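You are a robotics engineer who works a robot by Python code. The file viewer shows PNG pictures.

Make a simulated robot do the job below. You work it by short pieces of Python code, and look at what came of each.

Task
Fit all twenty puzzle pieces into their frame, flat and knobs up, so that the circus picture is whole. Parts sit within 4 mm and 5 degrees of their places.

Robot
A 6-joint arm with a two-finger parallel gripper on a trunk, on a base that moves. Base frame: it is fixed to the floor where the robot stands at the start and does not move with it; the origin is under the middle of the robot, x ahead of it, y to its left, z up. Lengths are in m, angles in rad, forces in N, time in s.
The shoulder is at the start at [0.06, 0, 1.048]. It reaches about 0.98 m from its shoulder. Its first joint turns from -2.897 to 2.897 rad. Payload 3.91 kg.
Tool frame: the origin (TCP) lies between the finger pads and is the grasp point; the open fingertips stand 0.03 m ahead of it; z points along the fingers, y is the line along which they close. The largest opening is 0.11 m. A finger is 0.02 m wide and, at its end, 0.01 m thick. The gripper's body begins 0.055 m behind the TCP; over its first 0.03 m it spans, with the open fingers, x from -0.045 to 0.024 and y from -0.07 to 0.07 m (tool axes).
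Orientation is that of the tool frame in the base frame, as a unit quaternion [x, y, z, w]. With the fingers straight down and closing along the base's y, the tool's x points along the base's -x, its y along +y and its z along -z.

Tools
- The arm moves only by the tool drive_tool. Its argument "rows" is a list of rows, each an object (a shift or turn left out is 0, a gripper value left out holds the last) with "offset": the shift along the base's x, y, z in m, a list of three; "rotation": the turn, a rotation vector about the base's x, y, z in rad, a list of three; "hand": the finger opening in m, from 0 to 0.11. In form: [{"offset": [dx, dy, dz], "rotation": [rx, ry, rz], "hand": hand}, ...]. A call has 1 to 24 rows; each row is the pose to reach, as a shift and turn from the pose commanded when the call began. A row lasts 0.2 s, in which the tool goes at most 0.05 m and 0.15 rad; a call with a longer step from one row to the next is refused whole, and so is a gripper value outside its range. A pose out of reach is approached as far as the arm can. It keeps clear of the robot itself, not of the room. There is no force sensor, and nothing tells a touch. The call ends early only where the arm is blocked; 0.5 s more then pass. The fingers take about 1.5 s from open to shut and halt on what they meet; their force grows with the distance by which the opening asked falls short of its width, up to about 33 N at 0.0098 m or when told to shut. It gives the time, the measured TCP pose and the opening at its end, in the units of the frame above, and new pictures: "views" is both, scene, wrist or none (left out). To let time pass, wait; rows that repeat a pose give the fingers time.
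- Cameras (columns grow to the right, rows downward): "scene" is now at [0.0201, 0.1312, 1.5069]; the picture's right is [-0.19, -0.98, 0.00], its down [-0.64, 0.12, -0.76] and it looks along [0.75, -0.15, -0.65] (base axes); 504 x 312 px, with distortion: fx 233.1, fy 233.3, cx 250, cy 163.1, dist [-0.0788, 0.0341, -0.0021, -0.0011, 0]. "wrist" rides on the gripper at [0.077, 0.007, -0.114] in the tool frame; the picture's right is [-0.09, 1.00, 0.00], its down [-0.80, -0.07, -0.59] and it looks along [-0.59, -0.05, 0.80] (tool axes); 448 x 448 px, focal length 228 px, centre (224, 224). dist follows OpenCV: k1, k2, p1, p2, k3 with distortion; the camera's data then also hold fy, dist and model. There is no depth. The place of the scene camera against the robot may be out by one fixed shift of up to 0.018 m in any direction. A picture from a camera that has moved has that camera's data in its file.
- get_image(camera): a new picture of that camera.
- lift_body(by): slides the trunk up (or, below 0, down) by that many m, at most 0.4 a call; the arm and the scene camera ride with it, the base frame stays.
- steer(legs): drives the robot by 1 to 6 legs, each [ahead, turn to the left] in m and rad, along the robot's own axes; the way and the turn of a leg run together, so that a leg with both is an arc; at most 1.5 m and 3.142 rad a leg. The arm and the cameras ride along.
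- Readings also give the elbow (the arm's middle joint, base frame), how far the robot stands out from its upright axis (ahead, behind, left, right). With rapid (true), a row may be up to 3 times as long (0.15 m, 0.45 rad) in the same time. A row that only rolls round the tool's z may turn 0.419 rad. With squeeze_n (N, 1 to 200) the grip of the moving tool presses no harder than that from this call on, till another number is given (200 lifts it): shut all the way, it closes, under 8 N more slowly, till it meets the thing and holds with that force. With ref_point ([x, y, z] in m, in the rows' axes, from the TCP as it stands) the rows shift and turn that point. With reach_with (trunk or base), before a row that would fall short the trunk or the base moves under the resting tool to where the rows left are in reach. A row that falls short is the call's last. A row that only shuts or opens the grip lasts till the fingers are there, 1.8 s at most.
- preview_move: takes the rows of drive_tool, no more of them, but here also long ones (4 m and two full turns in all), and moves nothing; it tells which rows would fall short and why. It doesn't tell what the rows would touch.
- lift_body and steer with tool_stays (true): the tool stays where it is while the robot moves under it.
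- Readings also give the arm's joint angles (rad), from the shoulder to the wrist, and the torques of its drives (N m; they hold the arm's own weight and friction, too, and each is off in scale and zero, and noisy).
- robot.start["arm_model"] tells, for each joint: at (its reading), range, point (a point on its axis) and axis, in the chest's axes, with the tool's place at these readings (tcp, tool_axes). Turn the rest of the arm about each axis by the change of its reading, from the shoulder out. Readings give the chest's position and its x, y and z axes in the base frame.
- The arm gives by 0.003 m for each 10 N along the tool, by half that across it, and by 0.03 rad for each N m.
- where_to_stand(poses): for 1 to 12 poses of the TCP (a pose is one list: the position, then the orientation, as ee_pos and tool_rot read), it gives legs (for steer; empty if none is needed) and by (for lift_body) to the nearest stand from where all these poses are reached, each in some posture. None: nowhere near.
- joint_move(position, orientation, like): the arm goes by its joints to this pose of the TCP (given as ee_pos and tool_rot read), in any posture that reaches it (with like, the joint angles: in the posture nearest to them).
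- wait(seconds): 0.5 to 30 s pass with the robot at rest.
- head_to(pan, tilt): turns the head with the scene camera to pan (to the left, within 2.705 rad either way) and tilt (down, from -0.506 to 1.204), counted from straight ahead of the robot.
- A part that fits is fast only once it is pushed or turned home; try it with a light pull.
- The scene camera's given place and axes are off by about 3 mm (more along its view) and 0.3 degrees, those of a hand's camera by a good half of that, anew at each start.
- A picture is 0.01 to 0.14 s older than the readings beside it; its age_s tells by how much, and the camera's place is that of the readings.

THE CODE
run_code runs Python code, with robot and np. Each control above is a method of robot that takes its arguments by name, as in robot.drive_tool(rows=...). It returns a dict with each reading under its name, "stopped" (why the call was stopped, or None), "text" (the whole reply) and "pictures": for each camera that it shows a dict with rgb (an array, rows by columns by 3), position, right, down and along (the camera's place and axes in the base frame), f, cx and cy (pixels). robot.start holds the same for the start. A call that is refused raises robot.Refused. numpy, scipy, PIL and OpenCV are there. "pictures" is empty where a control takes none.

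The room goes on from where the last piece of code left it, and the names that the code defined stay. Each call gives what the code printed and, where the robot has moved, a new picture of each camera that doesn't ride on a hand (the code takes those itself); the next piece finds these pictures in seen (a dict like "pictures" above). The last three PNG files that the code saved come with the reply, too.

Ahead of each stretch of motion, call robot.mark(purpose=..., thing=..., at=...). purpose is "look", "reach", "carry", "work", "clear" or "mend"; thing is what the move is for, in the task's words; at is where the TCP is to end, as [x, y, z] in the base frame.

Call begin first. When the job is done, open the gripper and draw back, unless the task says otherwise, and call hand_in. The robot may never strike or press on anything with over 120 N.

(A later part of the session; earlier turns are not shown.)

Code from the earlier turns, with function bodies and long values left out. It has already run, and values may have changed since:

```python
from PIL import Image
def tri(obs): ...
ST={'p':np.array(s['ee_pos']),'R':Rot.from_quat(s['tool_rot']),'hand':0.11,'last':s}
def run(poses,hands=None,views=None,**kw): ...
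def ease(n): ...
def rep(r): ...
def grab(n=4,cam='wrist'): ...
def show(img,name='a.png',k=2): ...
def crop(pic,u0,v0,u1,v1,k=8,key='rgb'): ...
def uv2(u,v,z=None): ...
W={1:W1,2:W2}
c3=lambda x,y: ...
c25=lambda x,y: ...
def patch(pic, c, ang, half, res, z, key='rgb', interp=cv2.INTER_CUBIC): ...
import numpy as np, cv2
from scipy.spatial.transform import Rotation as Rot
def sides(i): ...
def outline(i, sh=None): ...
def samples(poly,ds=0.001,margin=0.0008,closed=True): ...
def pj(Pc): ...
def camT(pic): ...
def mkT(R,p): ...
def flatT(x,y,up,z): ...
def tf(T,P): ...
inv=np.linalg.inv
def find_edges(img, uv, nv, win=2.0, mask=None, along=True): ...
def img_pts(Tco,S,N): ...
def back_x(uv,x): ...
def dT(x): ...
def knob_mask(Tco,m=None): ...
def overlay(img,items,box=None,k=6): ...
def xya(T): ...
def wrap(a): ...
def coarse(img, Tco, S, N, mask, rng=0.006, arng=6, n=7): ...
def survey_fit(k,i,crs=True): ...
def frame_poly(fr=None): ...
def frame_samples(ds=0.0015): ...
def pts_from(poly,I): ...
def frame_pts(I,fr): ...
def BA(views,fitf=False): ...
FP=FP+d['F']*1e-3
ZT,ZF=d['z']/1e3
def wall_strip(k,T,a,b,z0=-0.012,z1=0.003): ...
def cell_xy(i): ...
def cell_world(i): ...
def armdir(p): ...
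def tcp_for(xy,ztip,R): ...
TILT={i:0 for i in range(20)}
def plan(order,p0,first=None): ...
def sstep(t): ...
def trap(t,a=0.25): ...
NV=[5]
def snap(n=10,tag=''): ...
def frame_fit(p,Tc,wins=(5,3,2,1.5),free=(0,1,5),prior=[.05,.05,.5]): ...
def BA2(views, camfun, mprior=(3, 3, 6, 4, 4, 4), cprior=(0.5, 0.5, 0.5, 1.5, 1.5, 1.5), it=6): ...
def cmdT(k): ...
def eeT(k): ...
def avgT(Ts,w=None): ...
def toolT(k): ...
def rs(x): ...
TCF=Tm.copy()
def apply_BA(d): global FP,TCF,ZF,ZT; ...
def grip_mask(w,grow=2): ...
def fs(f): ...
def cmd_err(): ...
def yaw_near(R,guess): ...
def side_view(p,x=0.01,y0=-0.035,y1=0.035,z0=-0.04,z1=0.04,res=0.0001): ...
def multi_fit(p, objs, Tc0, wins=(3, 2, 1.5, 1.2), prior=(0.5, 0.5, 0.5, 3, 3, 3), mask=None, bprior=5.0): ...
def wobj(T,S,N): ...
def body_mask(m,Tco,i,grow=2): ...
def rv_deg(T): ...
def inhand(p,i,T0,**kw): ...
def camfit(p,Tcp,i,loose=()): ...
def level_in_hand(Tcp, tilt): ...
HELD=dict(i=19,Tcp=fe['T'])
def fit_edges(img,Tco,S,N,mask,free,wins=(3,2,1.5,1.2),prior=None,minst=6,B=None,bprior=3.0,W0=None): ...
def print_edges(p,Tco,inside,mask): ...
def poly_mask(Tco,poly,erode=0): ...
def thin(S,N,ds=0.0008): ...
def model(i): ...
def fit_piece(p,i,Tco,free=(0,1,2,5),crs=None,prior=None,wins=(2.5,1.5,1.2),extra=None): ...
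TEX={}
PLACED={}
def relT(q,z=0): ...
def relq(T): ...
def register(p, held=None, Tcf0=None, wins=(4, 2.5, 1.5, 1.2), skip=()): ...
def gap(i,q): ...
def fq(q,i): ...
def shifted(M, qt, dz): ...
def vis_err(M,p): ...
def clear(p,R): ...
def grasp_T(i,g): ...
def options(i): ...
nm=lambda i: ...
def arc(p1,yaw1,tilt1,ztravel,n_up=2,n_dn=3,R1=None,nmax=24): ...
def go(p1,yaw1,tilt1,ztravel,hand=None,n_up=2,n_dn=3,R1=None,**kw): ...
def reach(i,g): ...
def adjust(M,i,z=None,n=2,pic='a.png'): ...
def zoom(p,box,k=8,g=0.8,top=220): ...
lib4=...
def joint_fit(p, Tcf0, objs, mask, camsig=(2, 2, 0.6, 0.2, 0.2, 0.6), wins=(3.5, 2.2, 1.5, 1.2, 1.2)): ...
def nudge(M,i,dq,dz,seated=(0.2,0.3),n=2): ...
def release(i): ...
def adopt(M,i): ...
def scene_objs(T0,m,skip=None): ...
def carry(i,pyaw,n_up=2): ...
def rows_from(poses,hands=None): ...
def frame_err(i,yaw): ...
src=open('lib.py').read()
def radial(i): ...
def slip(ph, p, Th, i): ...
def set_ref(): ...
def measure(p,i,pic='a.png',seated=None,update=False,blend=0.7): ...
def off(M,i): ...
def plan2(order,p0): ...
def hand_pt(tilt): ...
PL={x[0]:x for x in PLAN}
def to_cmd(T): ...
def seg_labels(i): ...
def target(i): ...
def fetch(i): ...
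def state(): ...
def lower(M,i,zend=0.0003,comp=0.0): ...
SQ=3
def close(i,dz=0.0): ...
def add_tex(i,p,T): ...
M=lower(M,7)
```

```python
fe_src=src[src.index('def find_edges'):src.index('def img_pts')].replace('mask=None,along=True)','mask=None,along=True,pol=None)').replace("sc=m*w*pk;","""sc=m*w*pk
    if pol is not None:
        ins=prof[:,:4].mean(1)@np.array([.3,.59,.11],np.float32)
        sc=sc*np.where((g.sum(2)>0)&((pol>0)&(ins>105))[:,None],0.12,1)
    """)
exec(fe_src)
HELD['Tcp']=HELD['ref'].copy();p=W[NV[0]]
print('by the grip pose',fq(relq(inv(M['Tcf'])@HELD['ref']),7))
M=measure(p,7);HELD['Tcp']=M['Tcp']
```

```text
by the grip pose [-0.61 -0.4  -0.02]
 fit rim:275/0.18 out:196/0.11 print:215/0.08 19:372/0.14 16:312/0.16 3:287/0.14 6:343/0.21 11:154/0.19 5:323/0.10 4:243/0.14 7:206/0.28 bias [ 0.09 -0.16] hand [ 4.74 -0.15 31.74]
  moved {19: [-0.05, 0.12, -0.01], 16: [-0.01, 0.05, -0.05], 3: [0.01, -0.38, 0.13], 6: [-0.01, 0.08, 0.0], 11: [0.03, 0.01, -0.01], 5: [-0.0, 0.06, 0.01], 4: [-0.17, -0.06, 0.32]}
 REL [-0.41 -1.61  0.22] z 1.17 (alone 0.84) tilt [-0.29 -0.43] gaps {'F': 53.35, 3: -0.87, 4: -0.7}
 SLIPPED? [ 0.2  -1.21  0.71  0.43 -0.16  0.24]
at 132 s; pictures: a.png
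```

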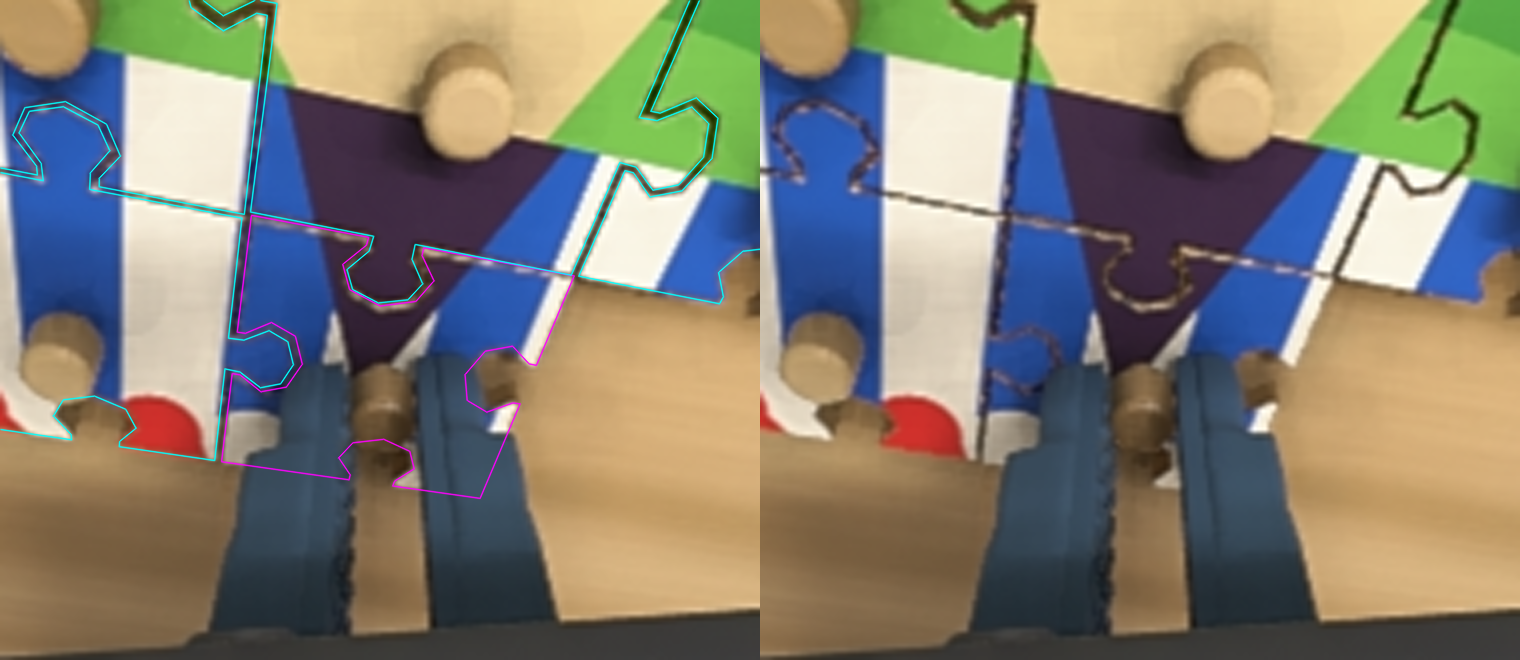

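```python
exec(lib4.replace("o.get('mask',mask));k=st>6","o.get('mask',mask),pol=B*o.get('pol',1));k=st>6").replace("wins=(3.5,2.2,1.5,1.2,1.2)):","wins=(3.5,2.2,1.5,1.2,1.2),x0=None):").replace("    pw[:6]=1/np.array(camsig)","    if x0 is not None: x[:len(x0)]=x0\n    pw[:6]=1/np.array(camsig)").replace("return dict(Tcf=Tcf(x),","return dict(xall=x,Tcf=Tcf(x),"))
def _measure(p,i,pic='a.png',seated=None,update=False):
    pr=[0,0,.5,.7,.7,0];T00=HELD['Tcp']
    f=fit_piece(p,i,T00,free=range(6),prior=pr,wins=(1.2,1.0,1.0));fw=fit_piece(p,i,T00,free=range(6),prior=pr,wins=(3,2,1.5,1.0))
    sc=lambda f:0 if f is None else (f['wt']*np.exp(-0.5*(f['r']/0.35)**2)*np.where(f['B']>0,1,1.5)).sum()
    if sc(fw)>1.12*sc(f): print('  wide fit taken %.0f %.0f'%(sc(fw),sc(f)));f=fw
    T0=inv(toolT(p['k'])@TCF)@flatT(*FP,ZF);mh=knob_mask(f['T'],grip_mask(p['width']))
    objs,m=scene_objs(T0,knob_mask(f['T'],body_mask(grip_mask(p['width']),f['T'],i)),i);objs['out']['pol']=0
    # first the camera alone, from print and rim, then all together
    o1={k:dict(o,sig=[.02,.02,.02,.02,.02,.02,.02]) for k,o in objs.items()}
    g=joint_fit(p,T0,o1,m,wins=(4,2.5,1.5))
    g=joint_fit(p,T0,objs,m,wins=(1.5,1.2),x0=g['xall'][:8])
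    T=inv(g['Tcf'])@f['T'];S,N,B=model(i);zfree=T[2,3]
    if seated is None: Th=T;sig=[5,5,1,.5,.5,5,.15]
    else:
        o=inv(g['Tcf'])[:3,3];d_=T[:3,3]-o;c=o+d_*(seated[0]*1e-3-o[2])/d_[2];Th=relT([c[0],c[1],relq(T)[2]],c[2]);sig=[5,5,seated[1],.3,.3,5,.15]
    objs[i]=dict(T=Th,S=S,N=N,B=B,sig=sig,cls=1,mask=mh,pol=1 if zfree<0.003 else 0)
    g2=joint_fit(p,T0,objs,m,wins=(1.2,1.1,1.0),x0=g['xall'])
    T=g2['T'][i];q=relq(T);Tcp=g2['Tcf']@T
    print(' fit',' '.join('%s:%d/%.2f'%(k,v[0],v[1]) for k,v in g2['stats'].items()),'bias',g2['bias'].round(2),'hand',((TCF@Tcp)[:3,3]*1000).round(2))
    nb={j:relq(g2['T'][j]) for j in PLACED if j!=i and j in g2['stats']}
    mv={j:np.r_[(nb[j]-PLACED[j])[:2]*1000,np.degrees((nb[j]-PLACED[j])[2])].round(2) for j in nb if g2['stats'][j][0]>25}
    print('  moved',{j:v.tolist() for j,v in mv.items() if np.abs(v).max()>0.15})
    M=dict(T=T,q=q,Tcp=Tcp,Tcf=g2['Tcf'],g=g2,sd=g2['sd'][i][[0,1,5]],zfree=zfree)
    if update: adopt(M,i)
    print(' REL',fq(q,i),'z %.2f (alone %.2f)'%(T[2,3]*1000,zfree*1000),'tilt',np.degrees(T[:2,2]).round(2),'gaps',{k:round(float(v),2) for k,v in gap(i,q).items()})
    if pic:
        it=[(pj(tf(Tcp,outline(i))),(255,0,255),'poly')]+[(pj(tf(g2['Tcf']@g2['T'][j],outline(j))),(0,255,255),'poly') for j in nb if tf(g2['Tcf']@g2['T'][j],outline(j))[:,2].min()>0.03]
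        a_=overlay(p['rgbf'],it,box=(130,90,320,255),k=4);b_=overlay(p['rgbf'],[],box=(130,90,320,255),k=4)
        Image.fromarray(np.hstack([a_,b_])).save(pic)
    return M
HELD['Tcp']=HELD['ref'].copy()
M=measure(p,7);HELD['Tcp']=M['Tcp']
```

```text
fit rim:272/0.17 out:190/0.10 print:215/0.08 19:371/0.14 16:312/0.16 3:286/0.15 6:335/0.20 11:153/0.17 5:322/0.10 4:239/0.14 7:203/0.15 bias [ 0.08 -0.19] hand [ 3.92 -0.38 32.18]
  moved {3: [0.02, -0.38, 0.13], 4: [-0.18, -0.07, 0.32]}
 REL [-0.46 -0.69  0.12] z 0.88 (alone 0.85) tilt [-0.88  0.51] gaps {'F': 54.31, 3: 0.09, 4: -0.0}
 BLEND [-0.56 -0.48  0.03] z 0.57 gaps {'F': 54.56, 3: 0.28, 4: 0.08} slip [ 0.15 -0.29  0.44 -0.51 -0.75  0.13]
at 132 s; pictures: a.png
```

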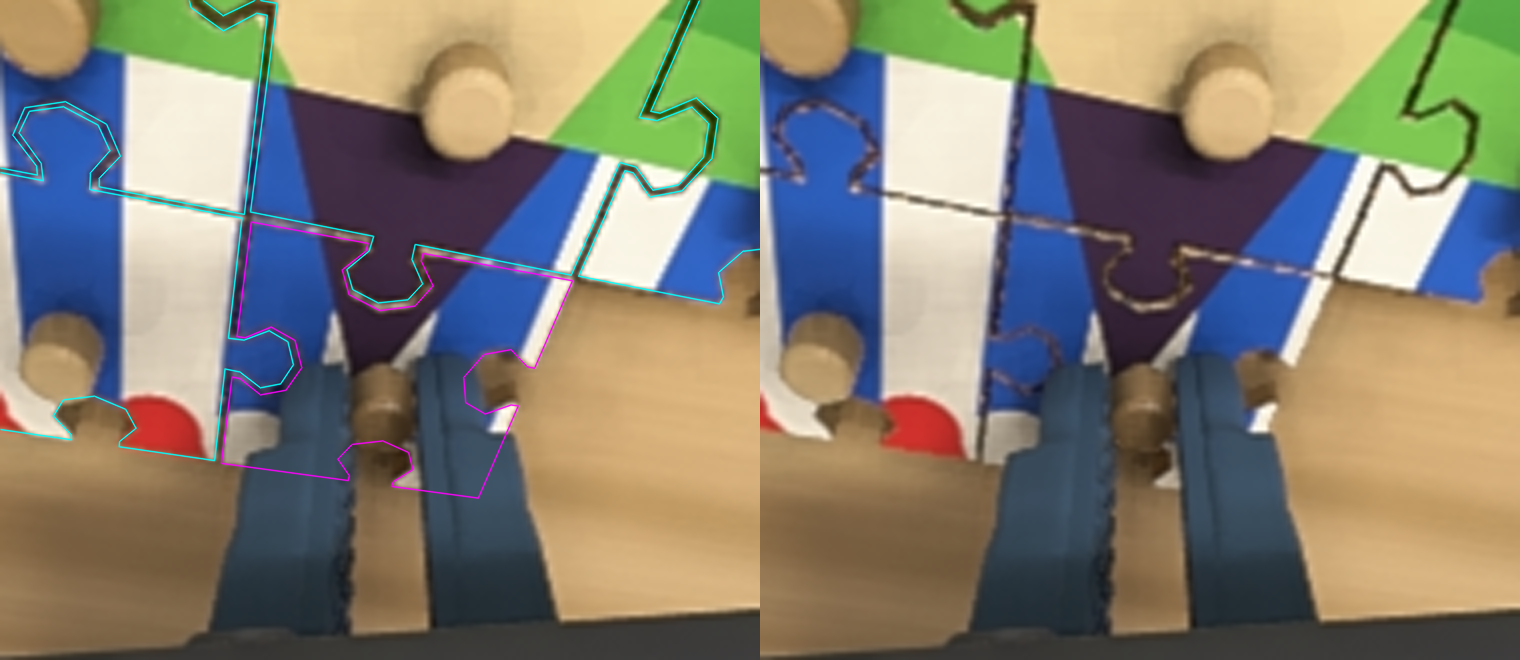

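```python
adopt(M,7)
M=nudge(M,7,(0.35,0.3,0),0.0,seated=None)
if np.abs(fq(M['q'],7)[:2]).max()<0.5:
    M=release(7);state()
    M=fetch(14)
```

```text
t 132.5 pos [0.6093, 0.1971, 0.8443] err mm [-0.5  1.2  1.7] rot err deg [-0.09 -0.16  0.25] w 0.0108 q [-0.73, 0.466, 0.0, 2.391, -0.726, 0.134, 1.133] tau [1.38, -16.25, 0.65, -2.32, -0.02, -0.16, 0.05] chest [0.3143, -0.1305, 1.0478]
 fit rim:271/0.17 out:193/0.11 print:215/0.09 19:372/0.13 16:309/0.15 3:289/0.15 6:337/0.22 11:153/0.19 5:322/0.09 4:238/0.14 7:203/0.15 bias [ 0.06 -0.19] hand [ 3.91 -0.38 32.21]
  moved {}
 REL [-0.48 -0.36  0.12] z 0.75 (alone 0.67) tilt [-0.88  0.52] gaps {'F': 54.64, 3: 0.67, 4: 0.56}
 BLEND [-0.58 -0.16  0.03] z 0.46 gaps {'F': 54.88, 3: 0.48, 4: 0.64} slip [ 0.15 -0.27  0.41 -0.53 -0.78  0.12]
 tool err radial,tang,z [-1.08  0.53  0.17] rot [-0.09 -0.03  0.19]
at 133 s; pictures: scene, a.png
```

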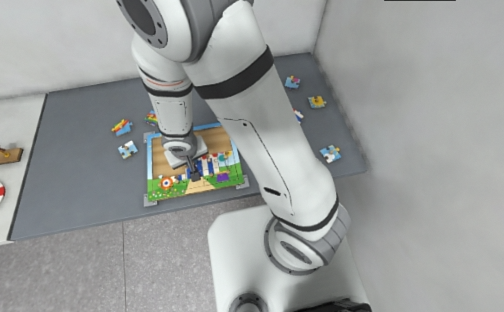

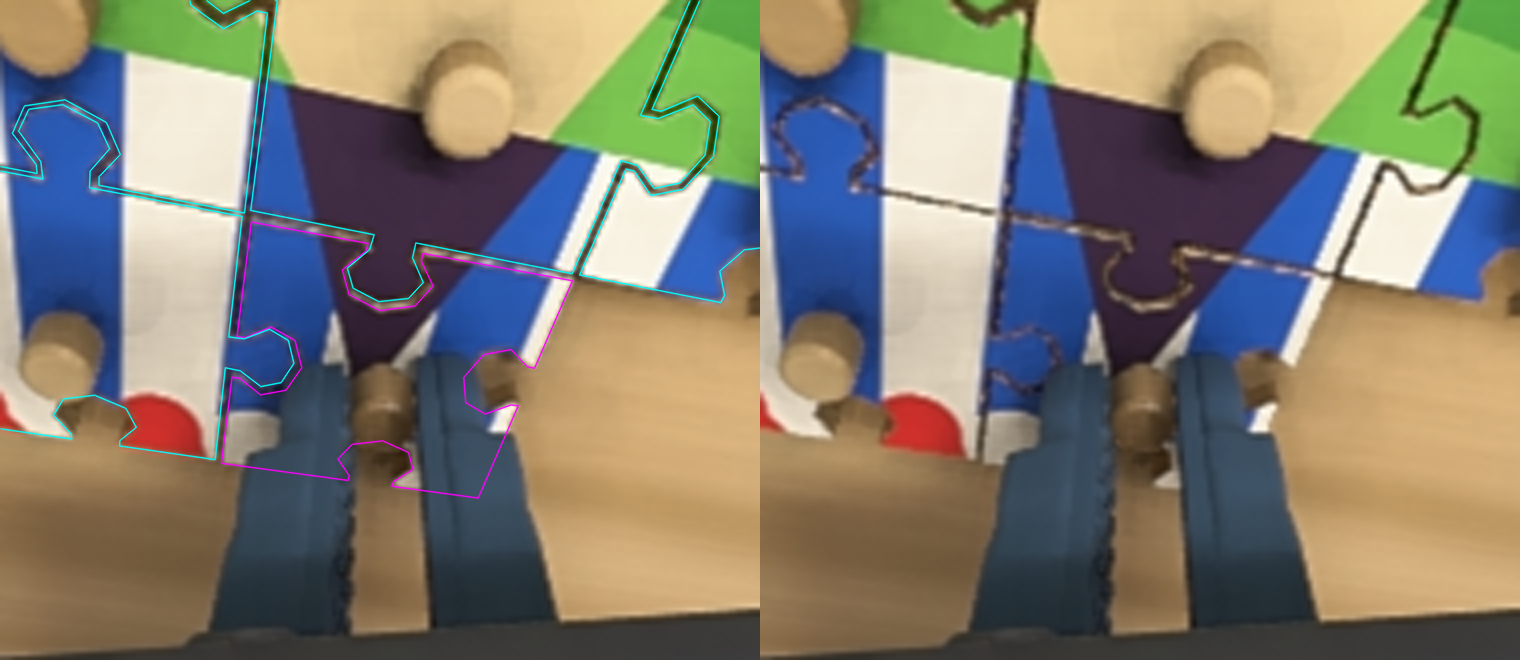

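```python
M=release(7);state()
M=fetch(14)
```

```text
released t 133.1 w 0.0239
 fit rim:264/0.17 out:188/0.09 print:214/0.08 19:369/0.13 16:310/0.17 3:291/0.15 6:328/0.22 11:146/0.21 5:320/0.10 4:232/0.12 7:216/0.14 bias [ 0.05 -0.2 ] hand [ 3.93 -0.35 32.68]
  moved {}
 REL [-0.37  0.54  0.24] z -0.00 (alone 0.14) tilt [0.04 0.2 ] gaps {'F': 55.49, 3: 0.3, 4: 0.15}
{19: [-0.39, 0.29, 0.02], 16: [-0.27, -0.2, -0.06], 3: [-0.15, -0.22, -0.1], 6: [-0.26, 0.48, 0.25], 11: [-0.77, 0.31, -0.06], 5: [-0.16, -0.06, -0.61], 4: [-0.22, 0.03, 0.36], 7: [-0.37, 0.54, 0.24]}
17 rows 
t 136.8 pos [0.8272, -0.1414, 0.8384] err mm [ 0.5 -0.4  1. ] rot err deg [0.09 0.18 0.35] w 0.0239 q [0.295, 0.595, 0.0, 2.084, 0.0, 0.461, -0.653] tau [0.54, -20.02, 0.48, -3.58, -0.08, -0.06, 0.12] chest [0.3144, -0.1305, 1.0478]
 open: n 255 inl 0.96 mad 0.12 bias -0.02 off [-1.2   0.55  0.7 ] sd [0.05 0.13 0.27 0.14 0.06]
 closed t 138.3 w 0.0114
 held: n 249 inl 0.97 mad 0.14 bias -0.02 off [-1.35 -0.   -0.39] turn [-0.    0.   -0.13]
18 rows 
t 142.2 pos [0.597, 0.249, 0.8501] err mm [-1.  -0.5  0.5] rot err deg [0.32 0.34 0.32] w 0.0112 q [-0.778, 0.532, 0.0, 2.164, 0.016, 0.443, 0.955] tau [0.68, -19.2, 0.74, -3.08, -0.15, -0.07, 0.14] chest [0.3144, -0.1305, 1.0478]
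 fit rim:289/0.20 out:247/0.08 print:138/0.07 19:473/0.16 16:292/0.15 3:363/0.12 6:322/0.18 11:134/0.19 5:325/0.08 4:302/0.13 7:238/0.16 14:249/0.12 bias [-0.08 -0.2 ] hand [-1.5 -0.3 31.4]
  moved {11: [0.16, -0.08, -0.12]}
 REL [-0.98  0.87  0.05] z 9.04 (alone 8.74) tilt [ 0.16 -0.05] gaps {'F': 42.41, 16: -0.27, 7: 0.2}
 BLEND [-0.99  0.76  0.06] z 9.11 gaps {'F': 42.4, 16: -0.22, 7: 0.27} slip [ 0.02  0.15 -0.09  0.22 -0.14 -0.01]
 tool err radial,tang,z [0.1  0.2  0.56] rot [0.25 0.25 0.25]
 target [-0.3  0.1  0. ] {'F': 43.09, 16: 0.72, 7: 0.73}
 off 0.99
at 142 s; pictures: scene, c.png, b.png, a.png
```

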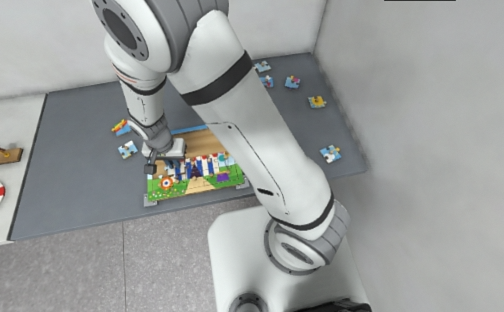

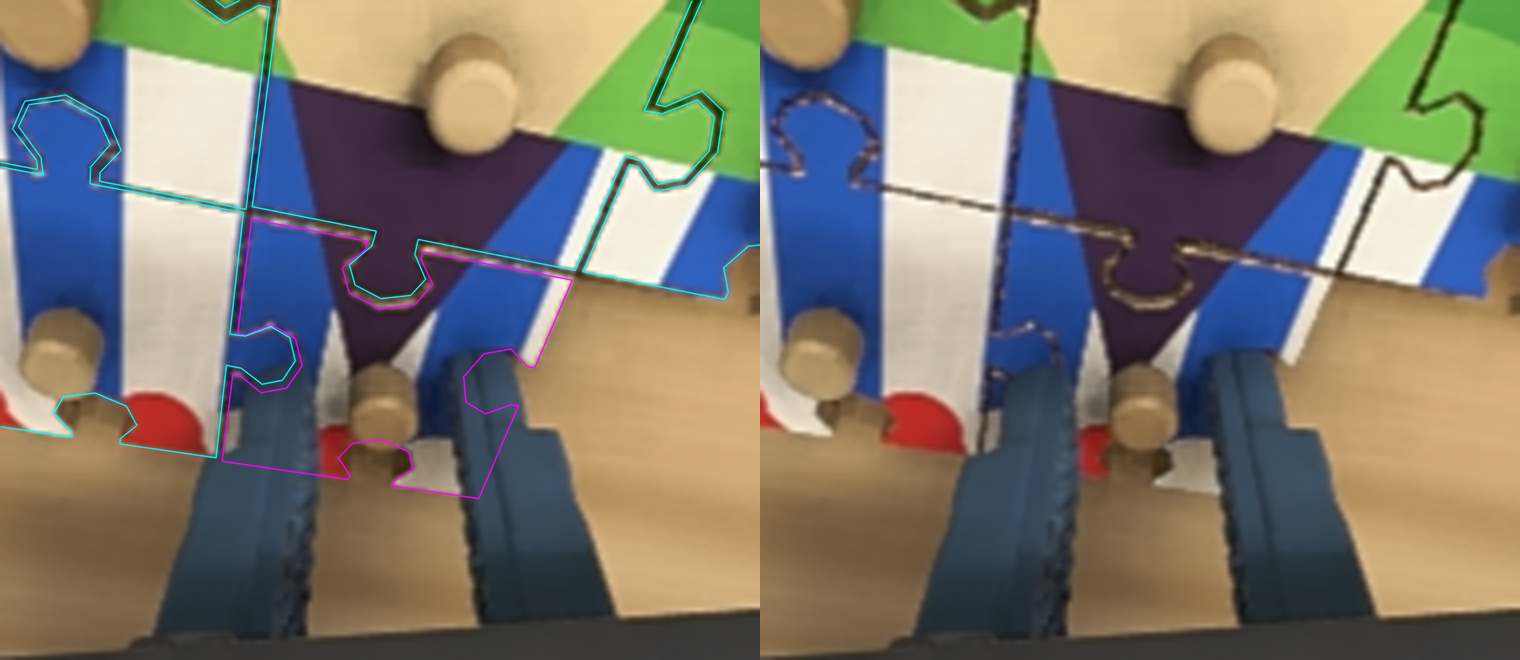

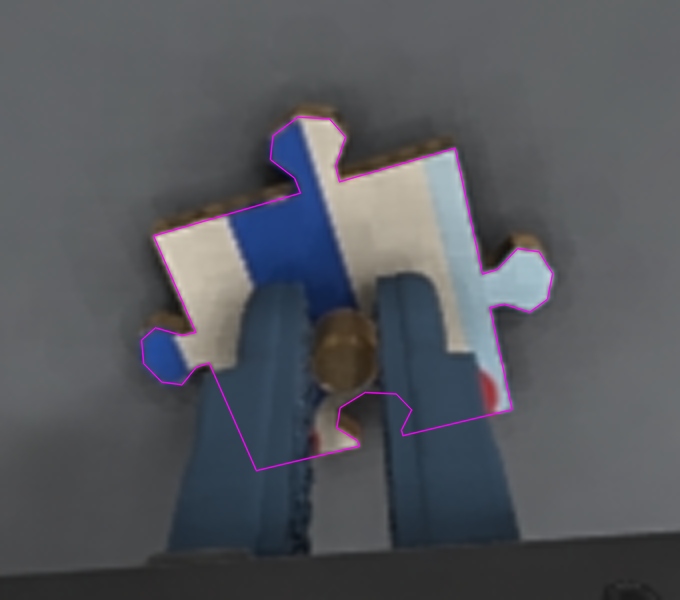

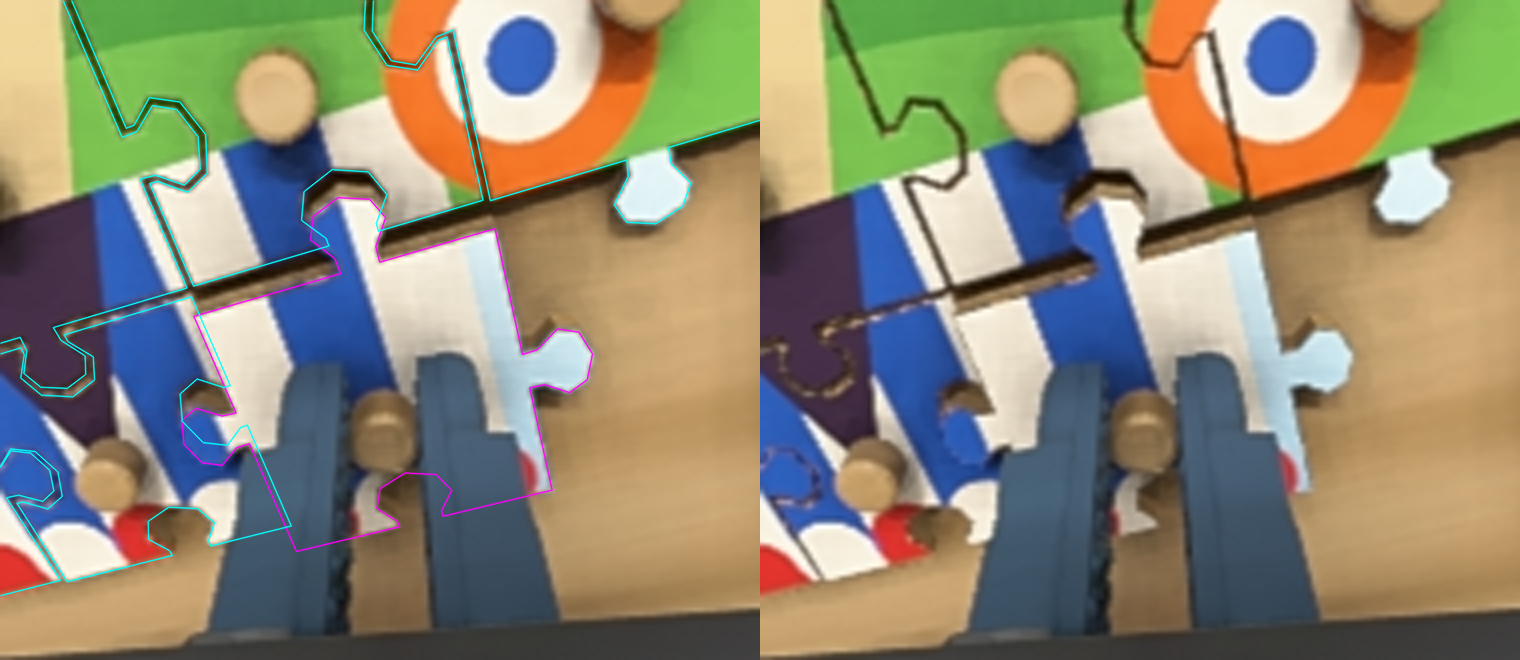

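```python
def lower(M,i,zend=0.0003,comp=0.0):
    qt=target(i);z=M['T'][2,3];dz=zend-z;print(' aim',fq(qt,i))
    fr=(0.03,0.12,0.3,0.62,0.92,1.0) if off(M,i)>0.5 else (0.1,0.35,0.7,0.95,1.0)
    ps=[shifted(M,qt-radial(i)*comp*1e-3,f_*dz) for f_ in fr]
    r=run(ps);rep(r)
    p=snap(12,'seat%d'%i);M=measure(p,i);vis_err(M,p);HELD['Tcp']=M['Tcp'];return M
def seated_ok(M,i): return M['T'][2,3]<0.0017 and np.abs(np.degrees(M['T'][:2,2])).max()<1.5 and np.abs(fq(M['q'],i)[:2]).max()<0.7 and abs(fq(M['q'],i)[2])<0.8
M=lower(M,14);print(seated_ok(M,14))
```

```text
aim [-0.3  0.1  0. ]
t 143.6 pos [0.5985, 0.2494, 0.8408] err mm [0.9 0.8 0. ] rot err deg [0.2  0.34 0.38] w 0.0112 q [-0.777, 0.553, 0.0, 2.166, 0.016, 0.422, 0.953] tau [1.06, -18.89, 0.57, -3.0, -0.19, 0.11, 0.09] chest [0.3143, -0.1304, 1.0478]
 fit rim:271/0.20 out:227/0.07 print:134/0.09 19:473/0.17 16:243/0.17 3:361/0.13 6:302/0.18 11:108/0.23 5:283/0.08 4:303/0.14 7:231/0.17 14:248/0.11 bias [-0.05 -0.19] hand [-1.29 -0.34 31.27]
  moved {}
 REL [-0.11  0.25  0.07] z 0.77 (alone 0.62) tilt [ 0.47 -0.33] gaps {'F': 43.28, 16: 0.45, 7: 0.75}
 BLEND [-0.13  0.29  0.09] z 0.74 gaps {'F': 43.26, 16: 0.43, 7: 0.78} slip [ 0.02 -0.07  0.04  0.48  0.18 -0.03]
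 tool err radial,tang,z [ 0.16 -0.09  0.96] rot [0.24 0.22 0.34]
True
at 144 s; pictures: scene, a.png
```

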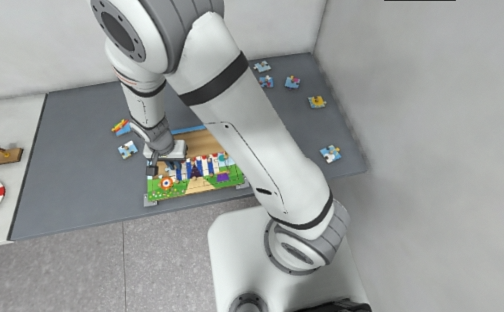

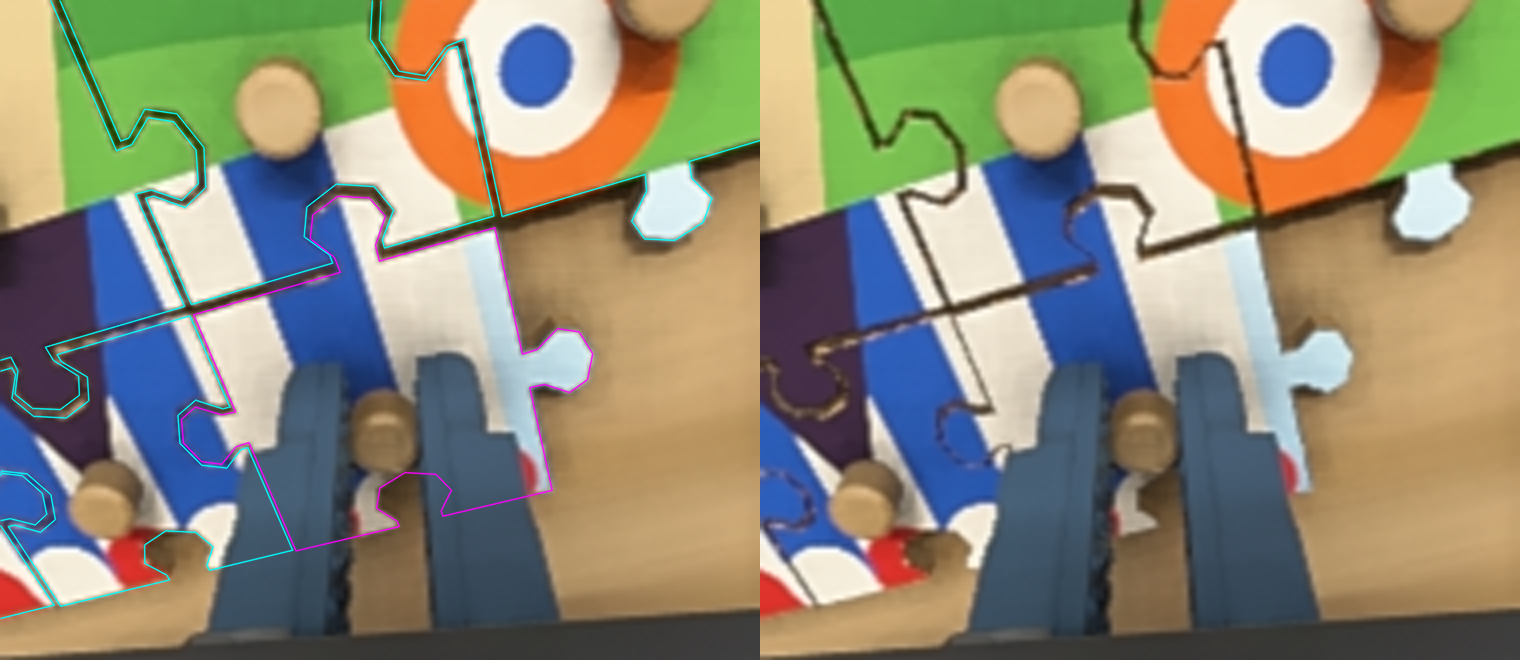

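```python
def to_cmd(T):
    dp,dr=cmd_err();dp=dp.copy();dp[2]=0.0005;return T[:3,3]-dp,Rot.from_rotvec(-dr)*Rot.from_matrix(T[:3,:3])
def fetch(i):
    _,g,pl,_=PL[i]
    reach(i,g);e=HELD['off'];assert np.abs(e[:2]).max()<3.5 and abs(e[2])<1.8,e
    add_tex(i,W[NV[0]],HELD['Tcp'])
    dz=-0.6*e[2]*1e-3 if (e[2]>0.9 or e[2]<-0.9) else 0.0
    close(i,dz);assert HELD['off'][2]<0.85,HELD['off']
    M=carry(i,pl);print(' off',round(off(M,i),2));return M
M=release(14);state()
M=fetch(9)
```

```text
released t 144.4 w 0.0243
 fit rim:272/0.18 out:225/0.07 print:133/0.09 19:469/0.18 16:242/0.17 3:367/0.14 6:305/0.18 11:107/0.19 5:280/0.08 4:308/0.14 7:213/0.13 14:253/0.11 bias [-0.07 -0.19] hand [-1.22 -0.39 31.01]
  moved {}
 REL [0.01 0.13 0.03] z 0.00 (alone -0.18) tilt [ 0.02 -0.2 ] gaps {'F': 43.32, 16: 0.44, 7: 0.52}
{19: [-0.37, 0.16, 0.12], 16: [-0.32, -0.25, -0.08], 3: [-0.25, -0.3, -0.03], 6: [-0.23, 0.33, 0.26], 11: [-0.56, 0.22, -0.19], 5: [-0.13, -0.06, -0.39], 4: [-0.21, -0.04, 0.46], 7: [-0.47, 0.48, 0.08], 14: [0.01, 0.13, 0.03]}
22 rows 
t 149.1 pos [1.0862, -0.0254, 0.8384] err mm [-0.7 -0.8  0.3] rot err deg [ 0.12 -0.07  0.21] w 0.0243 q [0.12, 1.038, 0.0, 1.129, 0.042, 0.834, -0.239] tau [1.45, -28.52, 0.21, -6.34, -0.09, -0.24, 0.11] chest [0.3145, -0.1304, 1.0478]
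 open: n 163 inl 0.99 mad 0.11 bias -0.06 off [-0.53  0.31 -0.38] sd [0.21 0.06 0.32 0.22 0.07]
 print edges added 0
 closed t 150.5 w 0.0111
 held: n 161 inl 0.99 mad 0.11 bias -0.03 off [-0.68  0.04 -0.76] turn [ 0.   0.  -0.2]
23 rows 
t 155.5 pos [0.5859, 0.3033, 0.8509] err mm [0.6 1.2 0.8] rot err deg [-0.13 -0.02  0.37] w 0.0112 q [-0.895, 0.634, 0.0, 1.953, -0.12, 0.682, 2.71] tau [0.58, -21.53, 0.66, -3.05, -0.01, 0.07, 0.14] chest [0.3144, -0.1304, 1.0478]
 fit rim:280/0.11 out:302/0.12 print:104/0.10 19:352/0.12 16:117/0.10 14:27/0.22 9:160/0.11 bias [-0.17 -0.22] hand [ 3.63 -0.29 31.31]
  moved {16: [0.02, 0.17, 0.05]}
 REL [-0.71  1.1   0.18] z 9.03 (alone 8.62) tilt [-0.05 -0.17] gaps {'F': 0.36, 19: 0.19, 14: -0.37}
 BLEND [-0.42  1.07  0.18] z 8.74 gaps {'F': 0.65, 19: 0.31, 14: -0.18} slip [-0.42  0.04  0.41 -0.02  0.04  0.01]
 tool err radial,tang,z [ 1.03 -0.68  0.11] rot [-0.04 -0.18  0.41]
 target [-0.1  0.1  0. ] {'F': 1.05, 19: 0.74, 14: 0.75}
 off 1.11
at 156 s; pictures: scene, c.png, b.png, a.png
```

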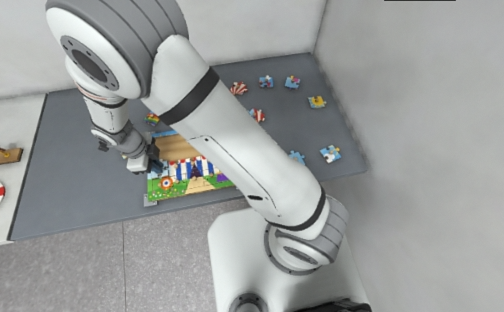

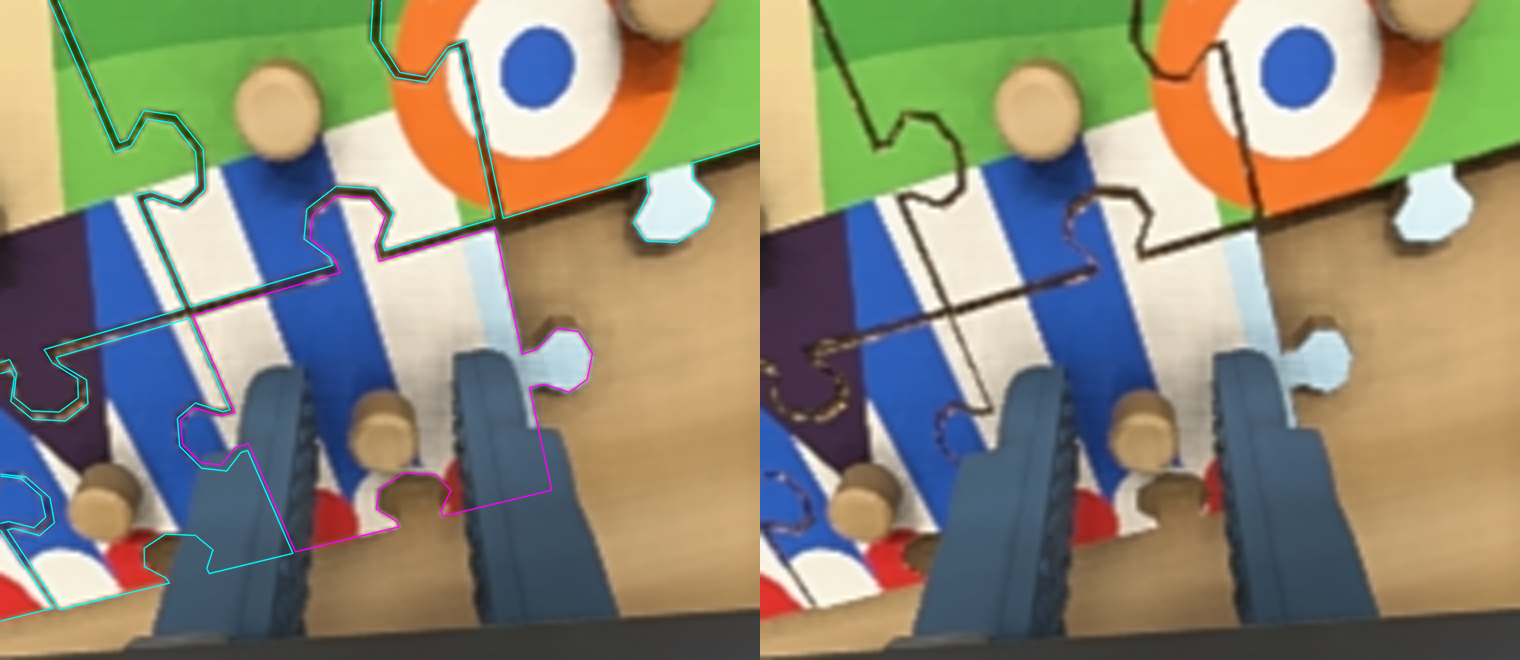

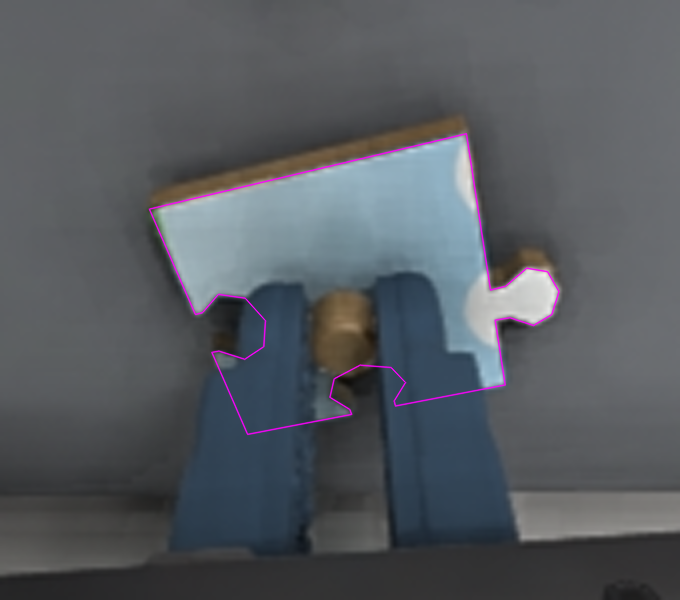

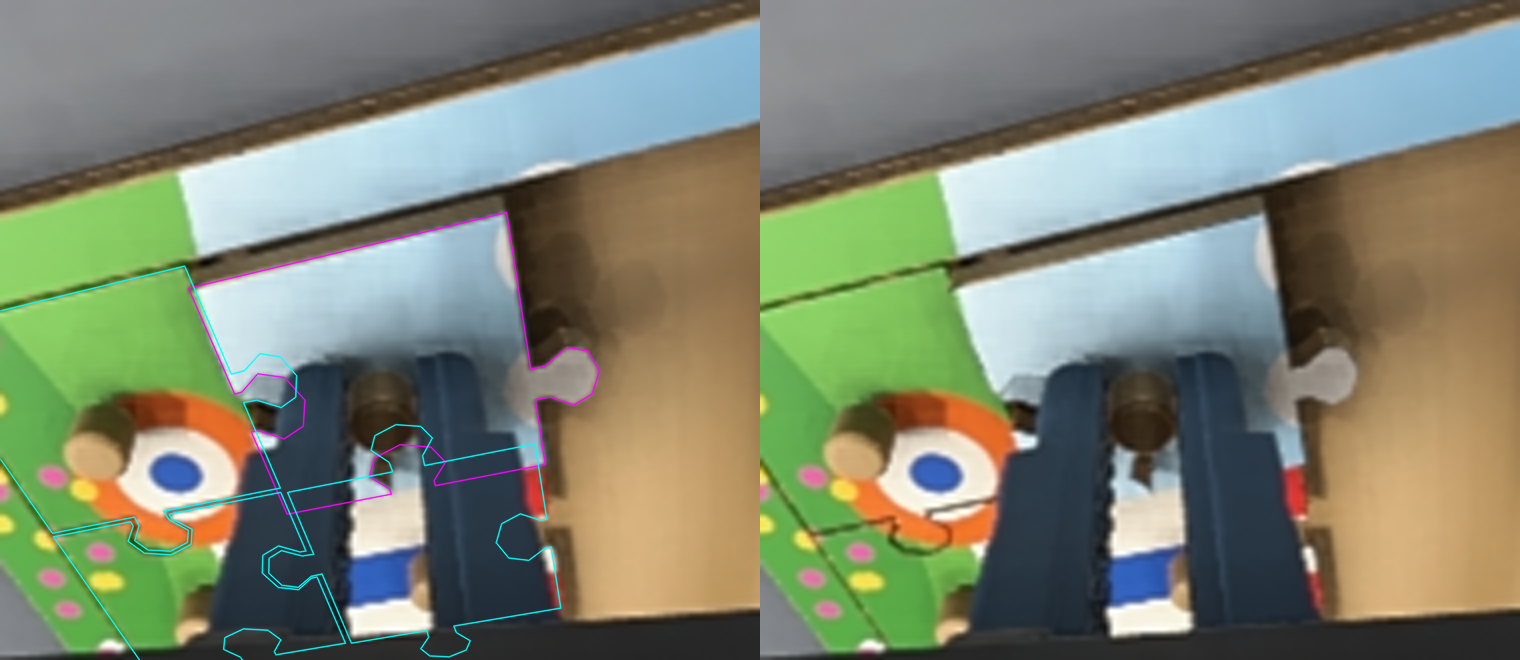

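```python
M=lower(M,9);print(seated_ok(M,9))
```

```text
aim [-0.1  0.1  0. ]
t 156.9 pos [0.5835, 0.3025, 0.8422] err mm [-0.9  0.9  0.5] rot err deg [-0.2  -0.13  0.14] w 0.0112 q [-0.897, 0.648, 0.0, 1.957, -0.12, 0.665, 2.723] tau [1.23, -21.21, 0.37, -3.49, -0.11, 0.08, 0.08] chest [0.3143, -0.1306, 1.0478]
 fit rim:243/0.11 out:282/0.09 print:98/0.12 19:343/0.18 16:104/0.14 14:49/0.16 9:160/0.10 bias [-0.15 -0.23] hand [ 3.72 -0.33 31.05]
  moved {19: [0.44, -0.27, -0.13], 14: [0.0, 0.28, 0.01]}
 REL [-0.4  -0.31  0.5 ] z 1.22 (alone 0.76) tilt [-0.86 -0.2 ] gaps {'F': 0.53, 19: 0.51, 14: 0.4}
 BLEND [-0.01 -0.32 -0.08] z 0.76 gaps {'F': 1.1, 19: 0.53, 14: 0.43} slip [-0.55  0.02  0.66 -0.01 -0.73  0.83]
 tool err radial,tang,z [ 0.67 -0.43  0.5 ] rot [-0.06 -0.21  0.09]
True
at 157 s; pictures: scene, a.png
```

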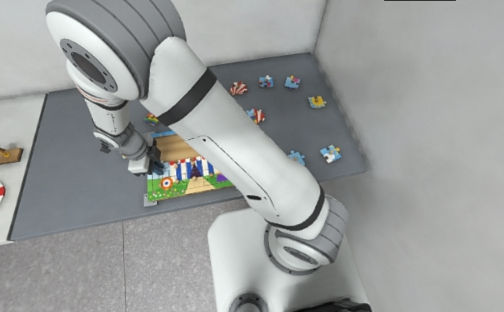

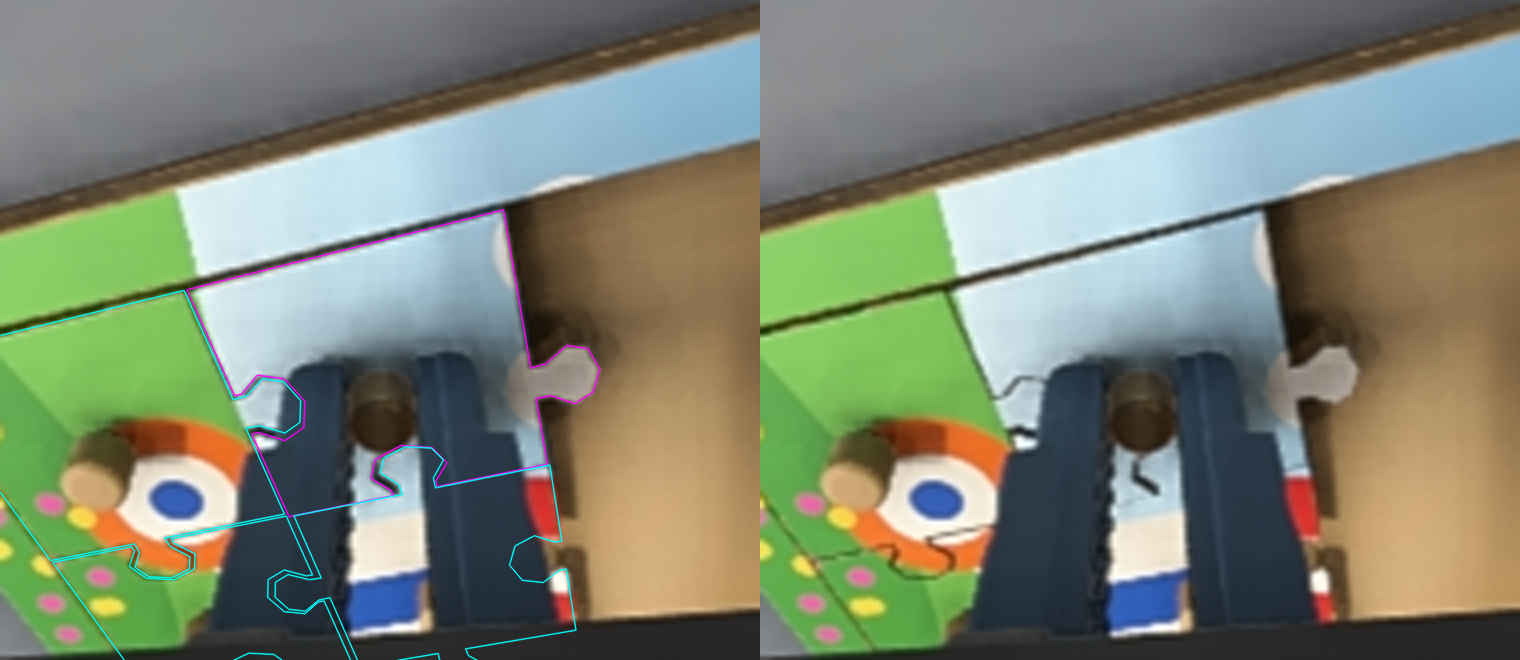

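```python
M=release(9);state()
M=fetch(1)
```

```text
released t 157.7 w 0.0241
 fit rim:240/0.11 out:281/0.12 print:94/0.13 19:290/0.20 16:85/0.15 14:33/0.08 9:160/0.09 bias [-0.16 -0.21] hand [ 3.41 -0.41 31.72]
  moved {19: [0.45, -0.19, -0.07]}
 REL [ 0.03 -0.3   0.5 ] z 0.02 (alone 0.03) tilt [0.02 0.03] gaps {'F': 0.95, 19: 0.67, 14: 0.64}
{19: [0.18, -0.02, 0.04], 16: [-0.33, 0.02, -0.07], 3: [-0.25, -0.3, -0.03], 6: [-0.23, 0.33, 0.26], 11: [-0.56, 0.22, -0.19], 5: [-0.13, -0.06, -0.39], 4: [-0.21, -0.04, 0.46], 7: [-0.47, 0.48, 0.08], 14: [0.12, 0.18, 0.05], 9: [0.03, -0.3, 0.5]}
11 rows 
t 160.4 pos [0.6637, 0.4362, 0.8362] err mm [ 0.6 -0.2 -1. ] rot err deg [-0.2   0.13  0.35] w 0.0241 q [-0.85, 0.883, 0.0, 1.456, -0.002, 0.806, 2.761] tau [0.96, -26.55, 0.4, -5.5, -0.03, -0.07, 0.12] chest [0.3145, -0.1303, 1.0478]
 open: n 191 inl 0.99 mad 0.11 bias -0.07 off [-0.87 -0.43 -0.42] sd [0.1  0.12 0.29 0.19 0.06]
 print edges added 0
 closed t 162.3 w 0.0108
 held: n 188 inl 0.99 mad 0.12 bias -0.08 off [-1.12 -0.05 -0.31] turn [ 0.   -0.    0.08]
24 rows rapid
t 167.3 pos [0.6371, 0.3152, 0.8517] err mm [0.2 1.  2. ] rot err deg [-0.03  0.02 -0.11] w 0.0108 q [-0.784, 0.644, 0.0, 1.92, -0.002, 0.574, -0.002] tau [0.0, -21.3, 0.57, -4.18, -0.05, 0.0, 0.17] chest [0.3144, -0.1304, 1.0478]
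 fit rim:181/0.18 out:182/0.07 print:18/0.09 19:331/0.19 16:80/0.16 7:103/0.11 14:357/0.15 9:237/0.08 1:187/0.12 bias [ 0.06 -0.13] hand [-1.1  -0.31 31.37]
  moved {19: [0.01, -0.16, -0.02]}
 REL [-0.8  -0.03 -0.12] z 9.99 (alone 10.01) tilt [-0.22 -0.07] gaps {'F': 0.3, 9: 0.3}
 BLEND [-0.76 -0.04 -0.23] z 10.08 gaps {'F': 0.29, 9: 0.32} slip [-0.06  0.02 -0.13  0.26 -0.11  0.15]
 tool err radial,tang,z [-0.19 -0.03  1.34] rot [-0.14  0.17  0.02]
 target [-0.18 -0.12 -0.05] {'F': 0.95, 9: 0.77}
 off 0.68
at 167 s; pictures: scene, c.png, b.png, a.png
```

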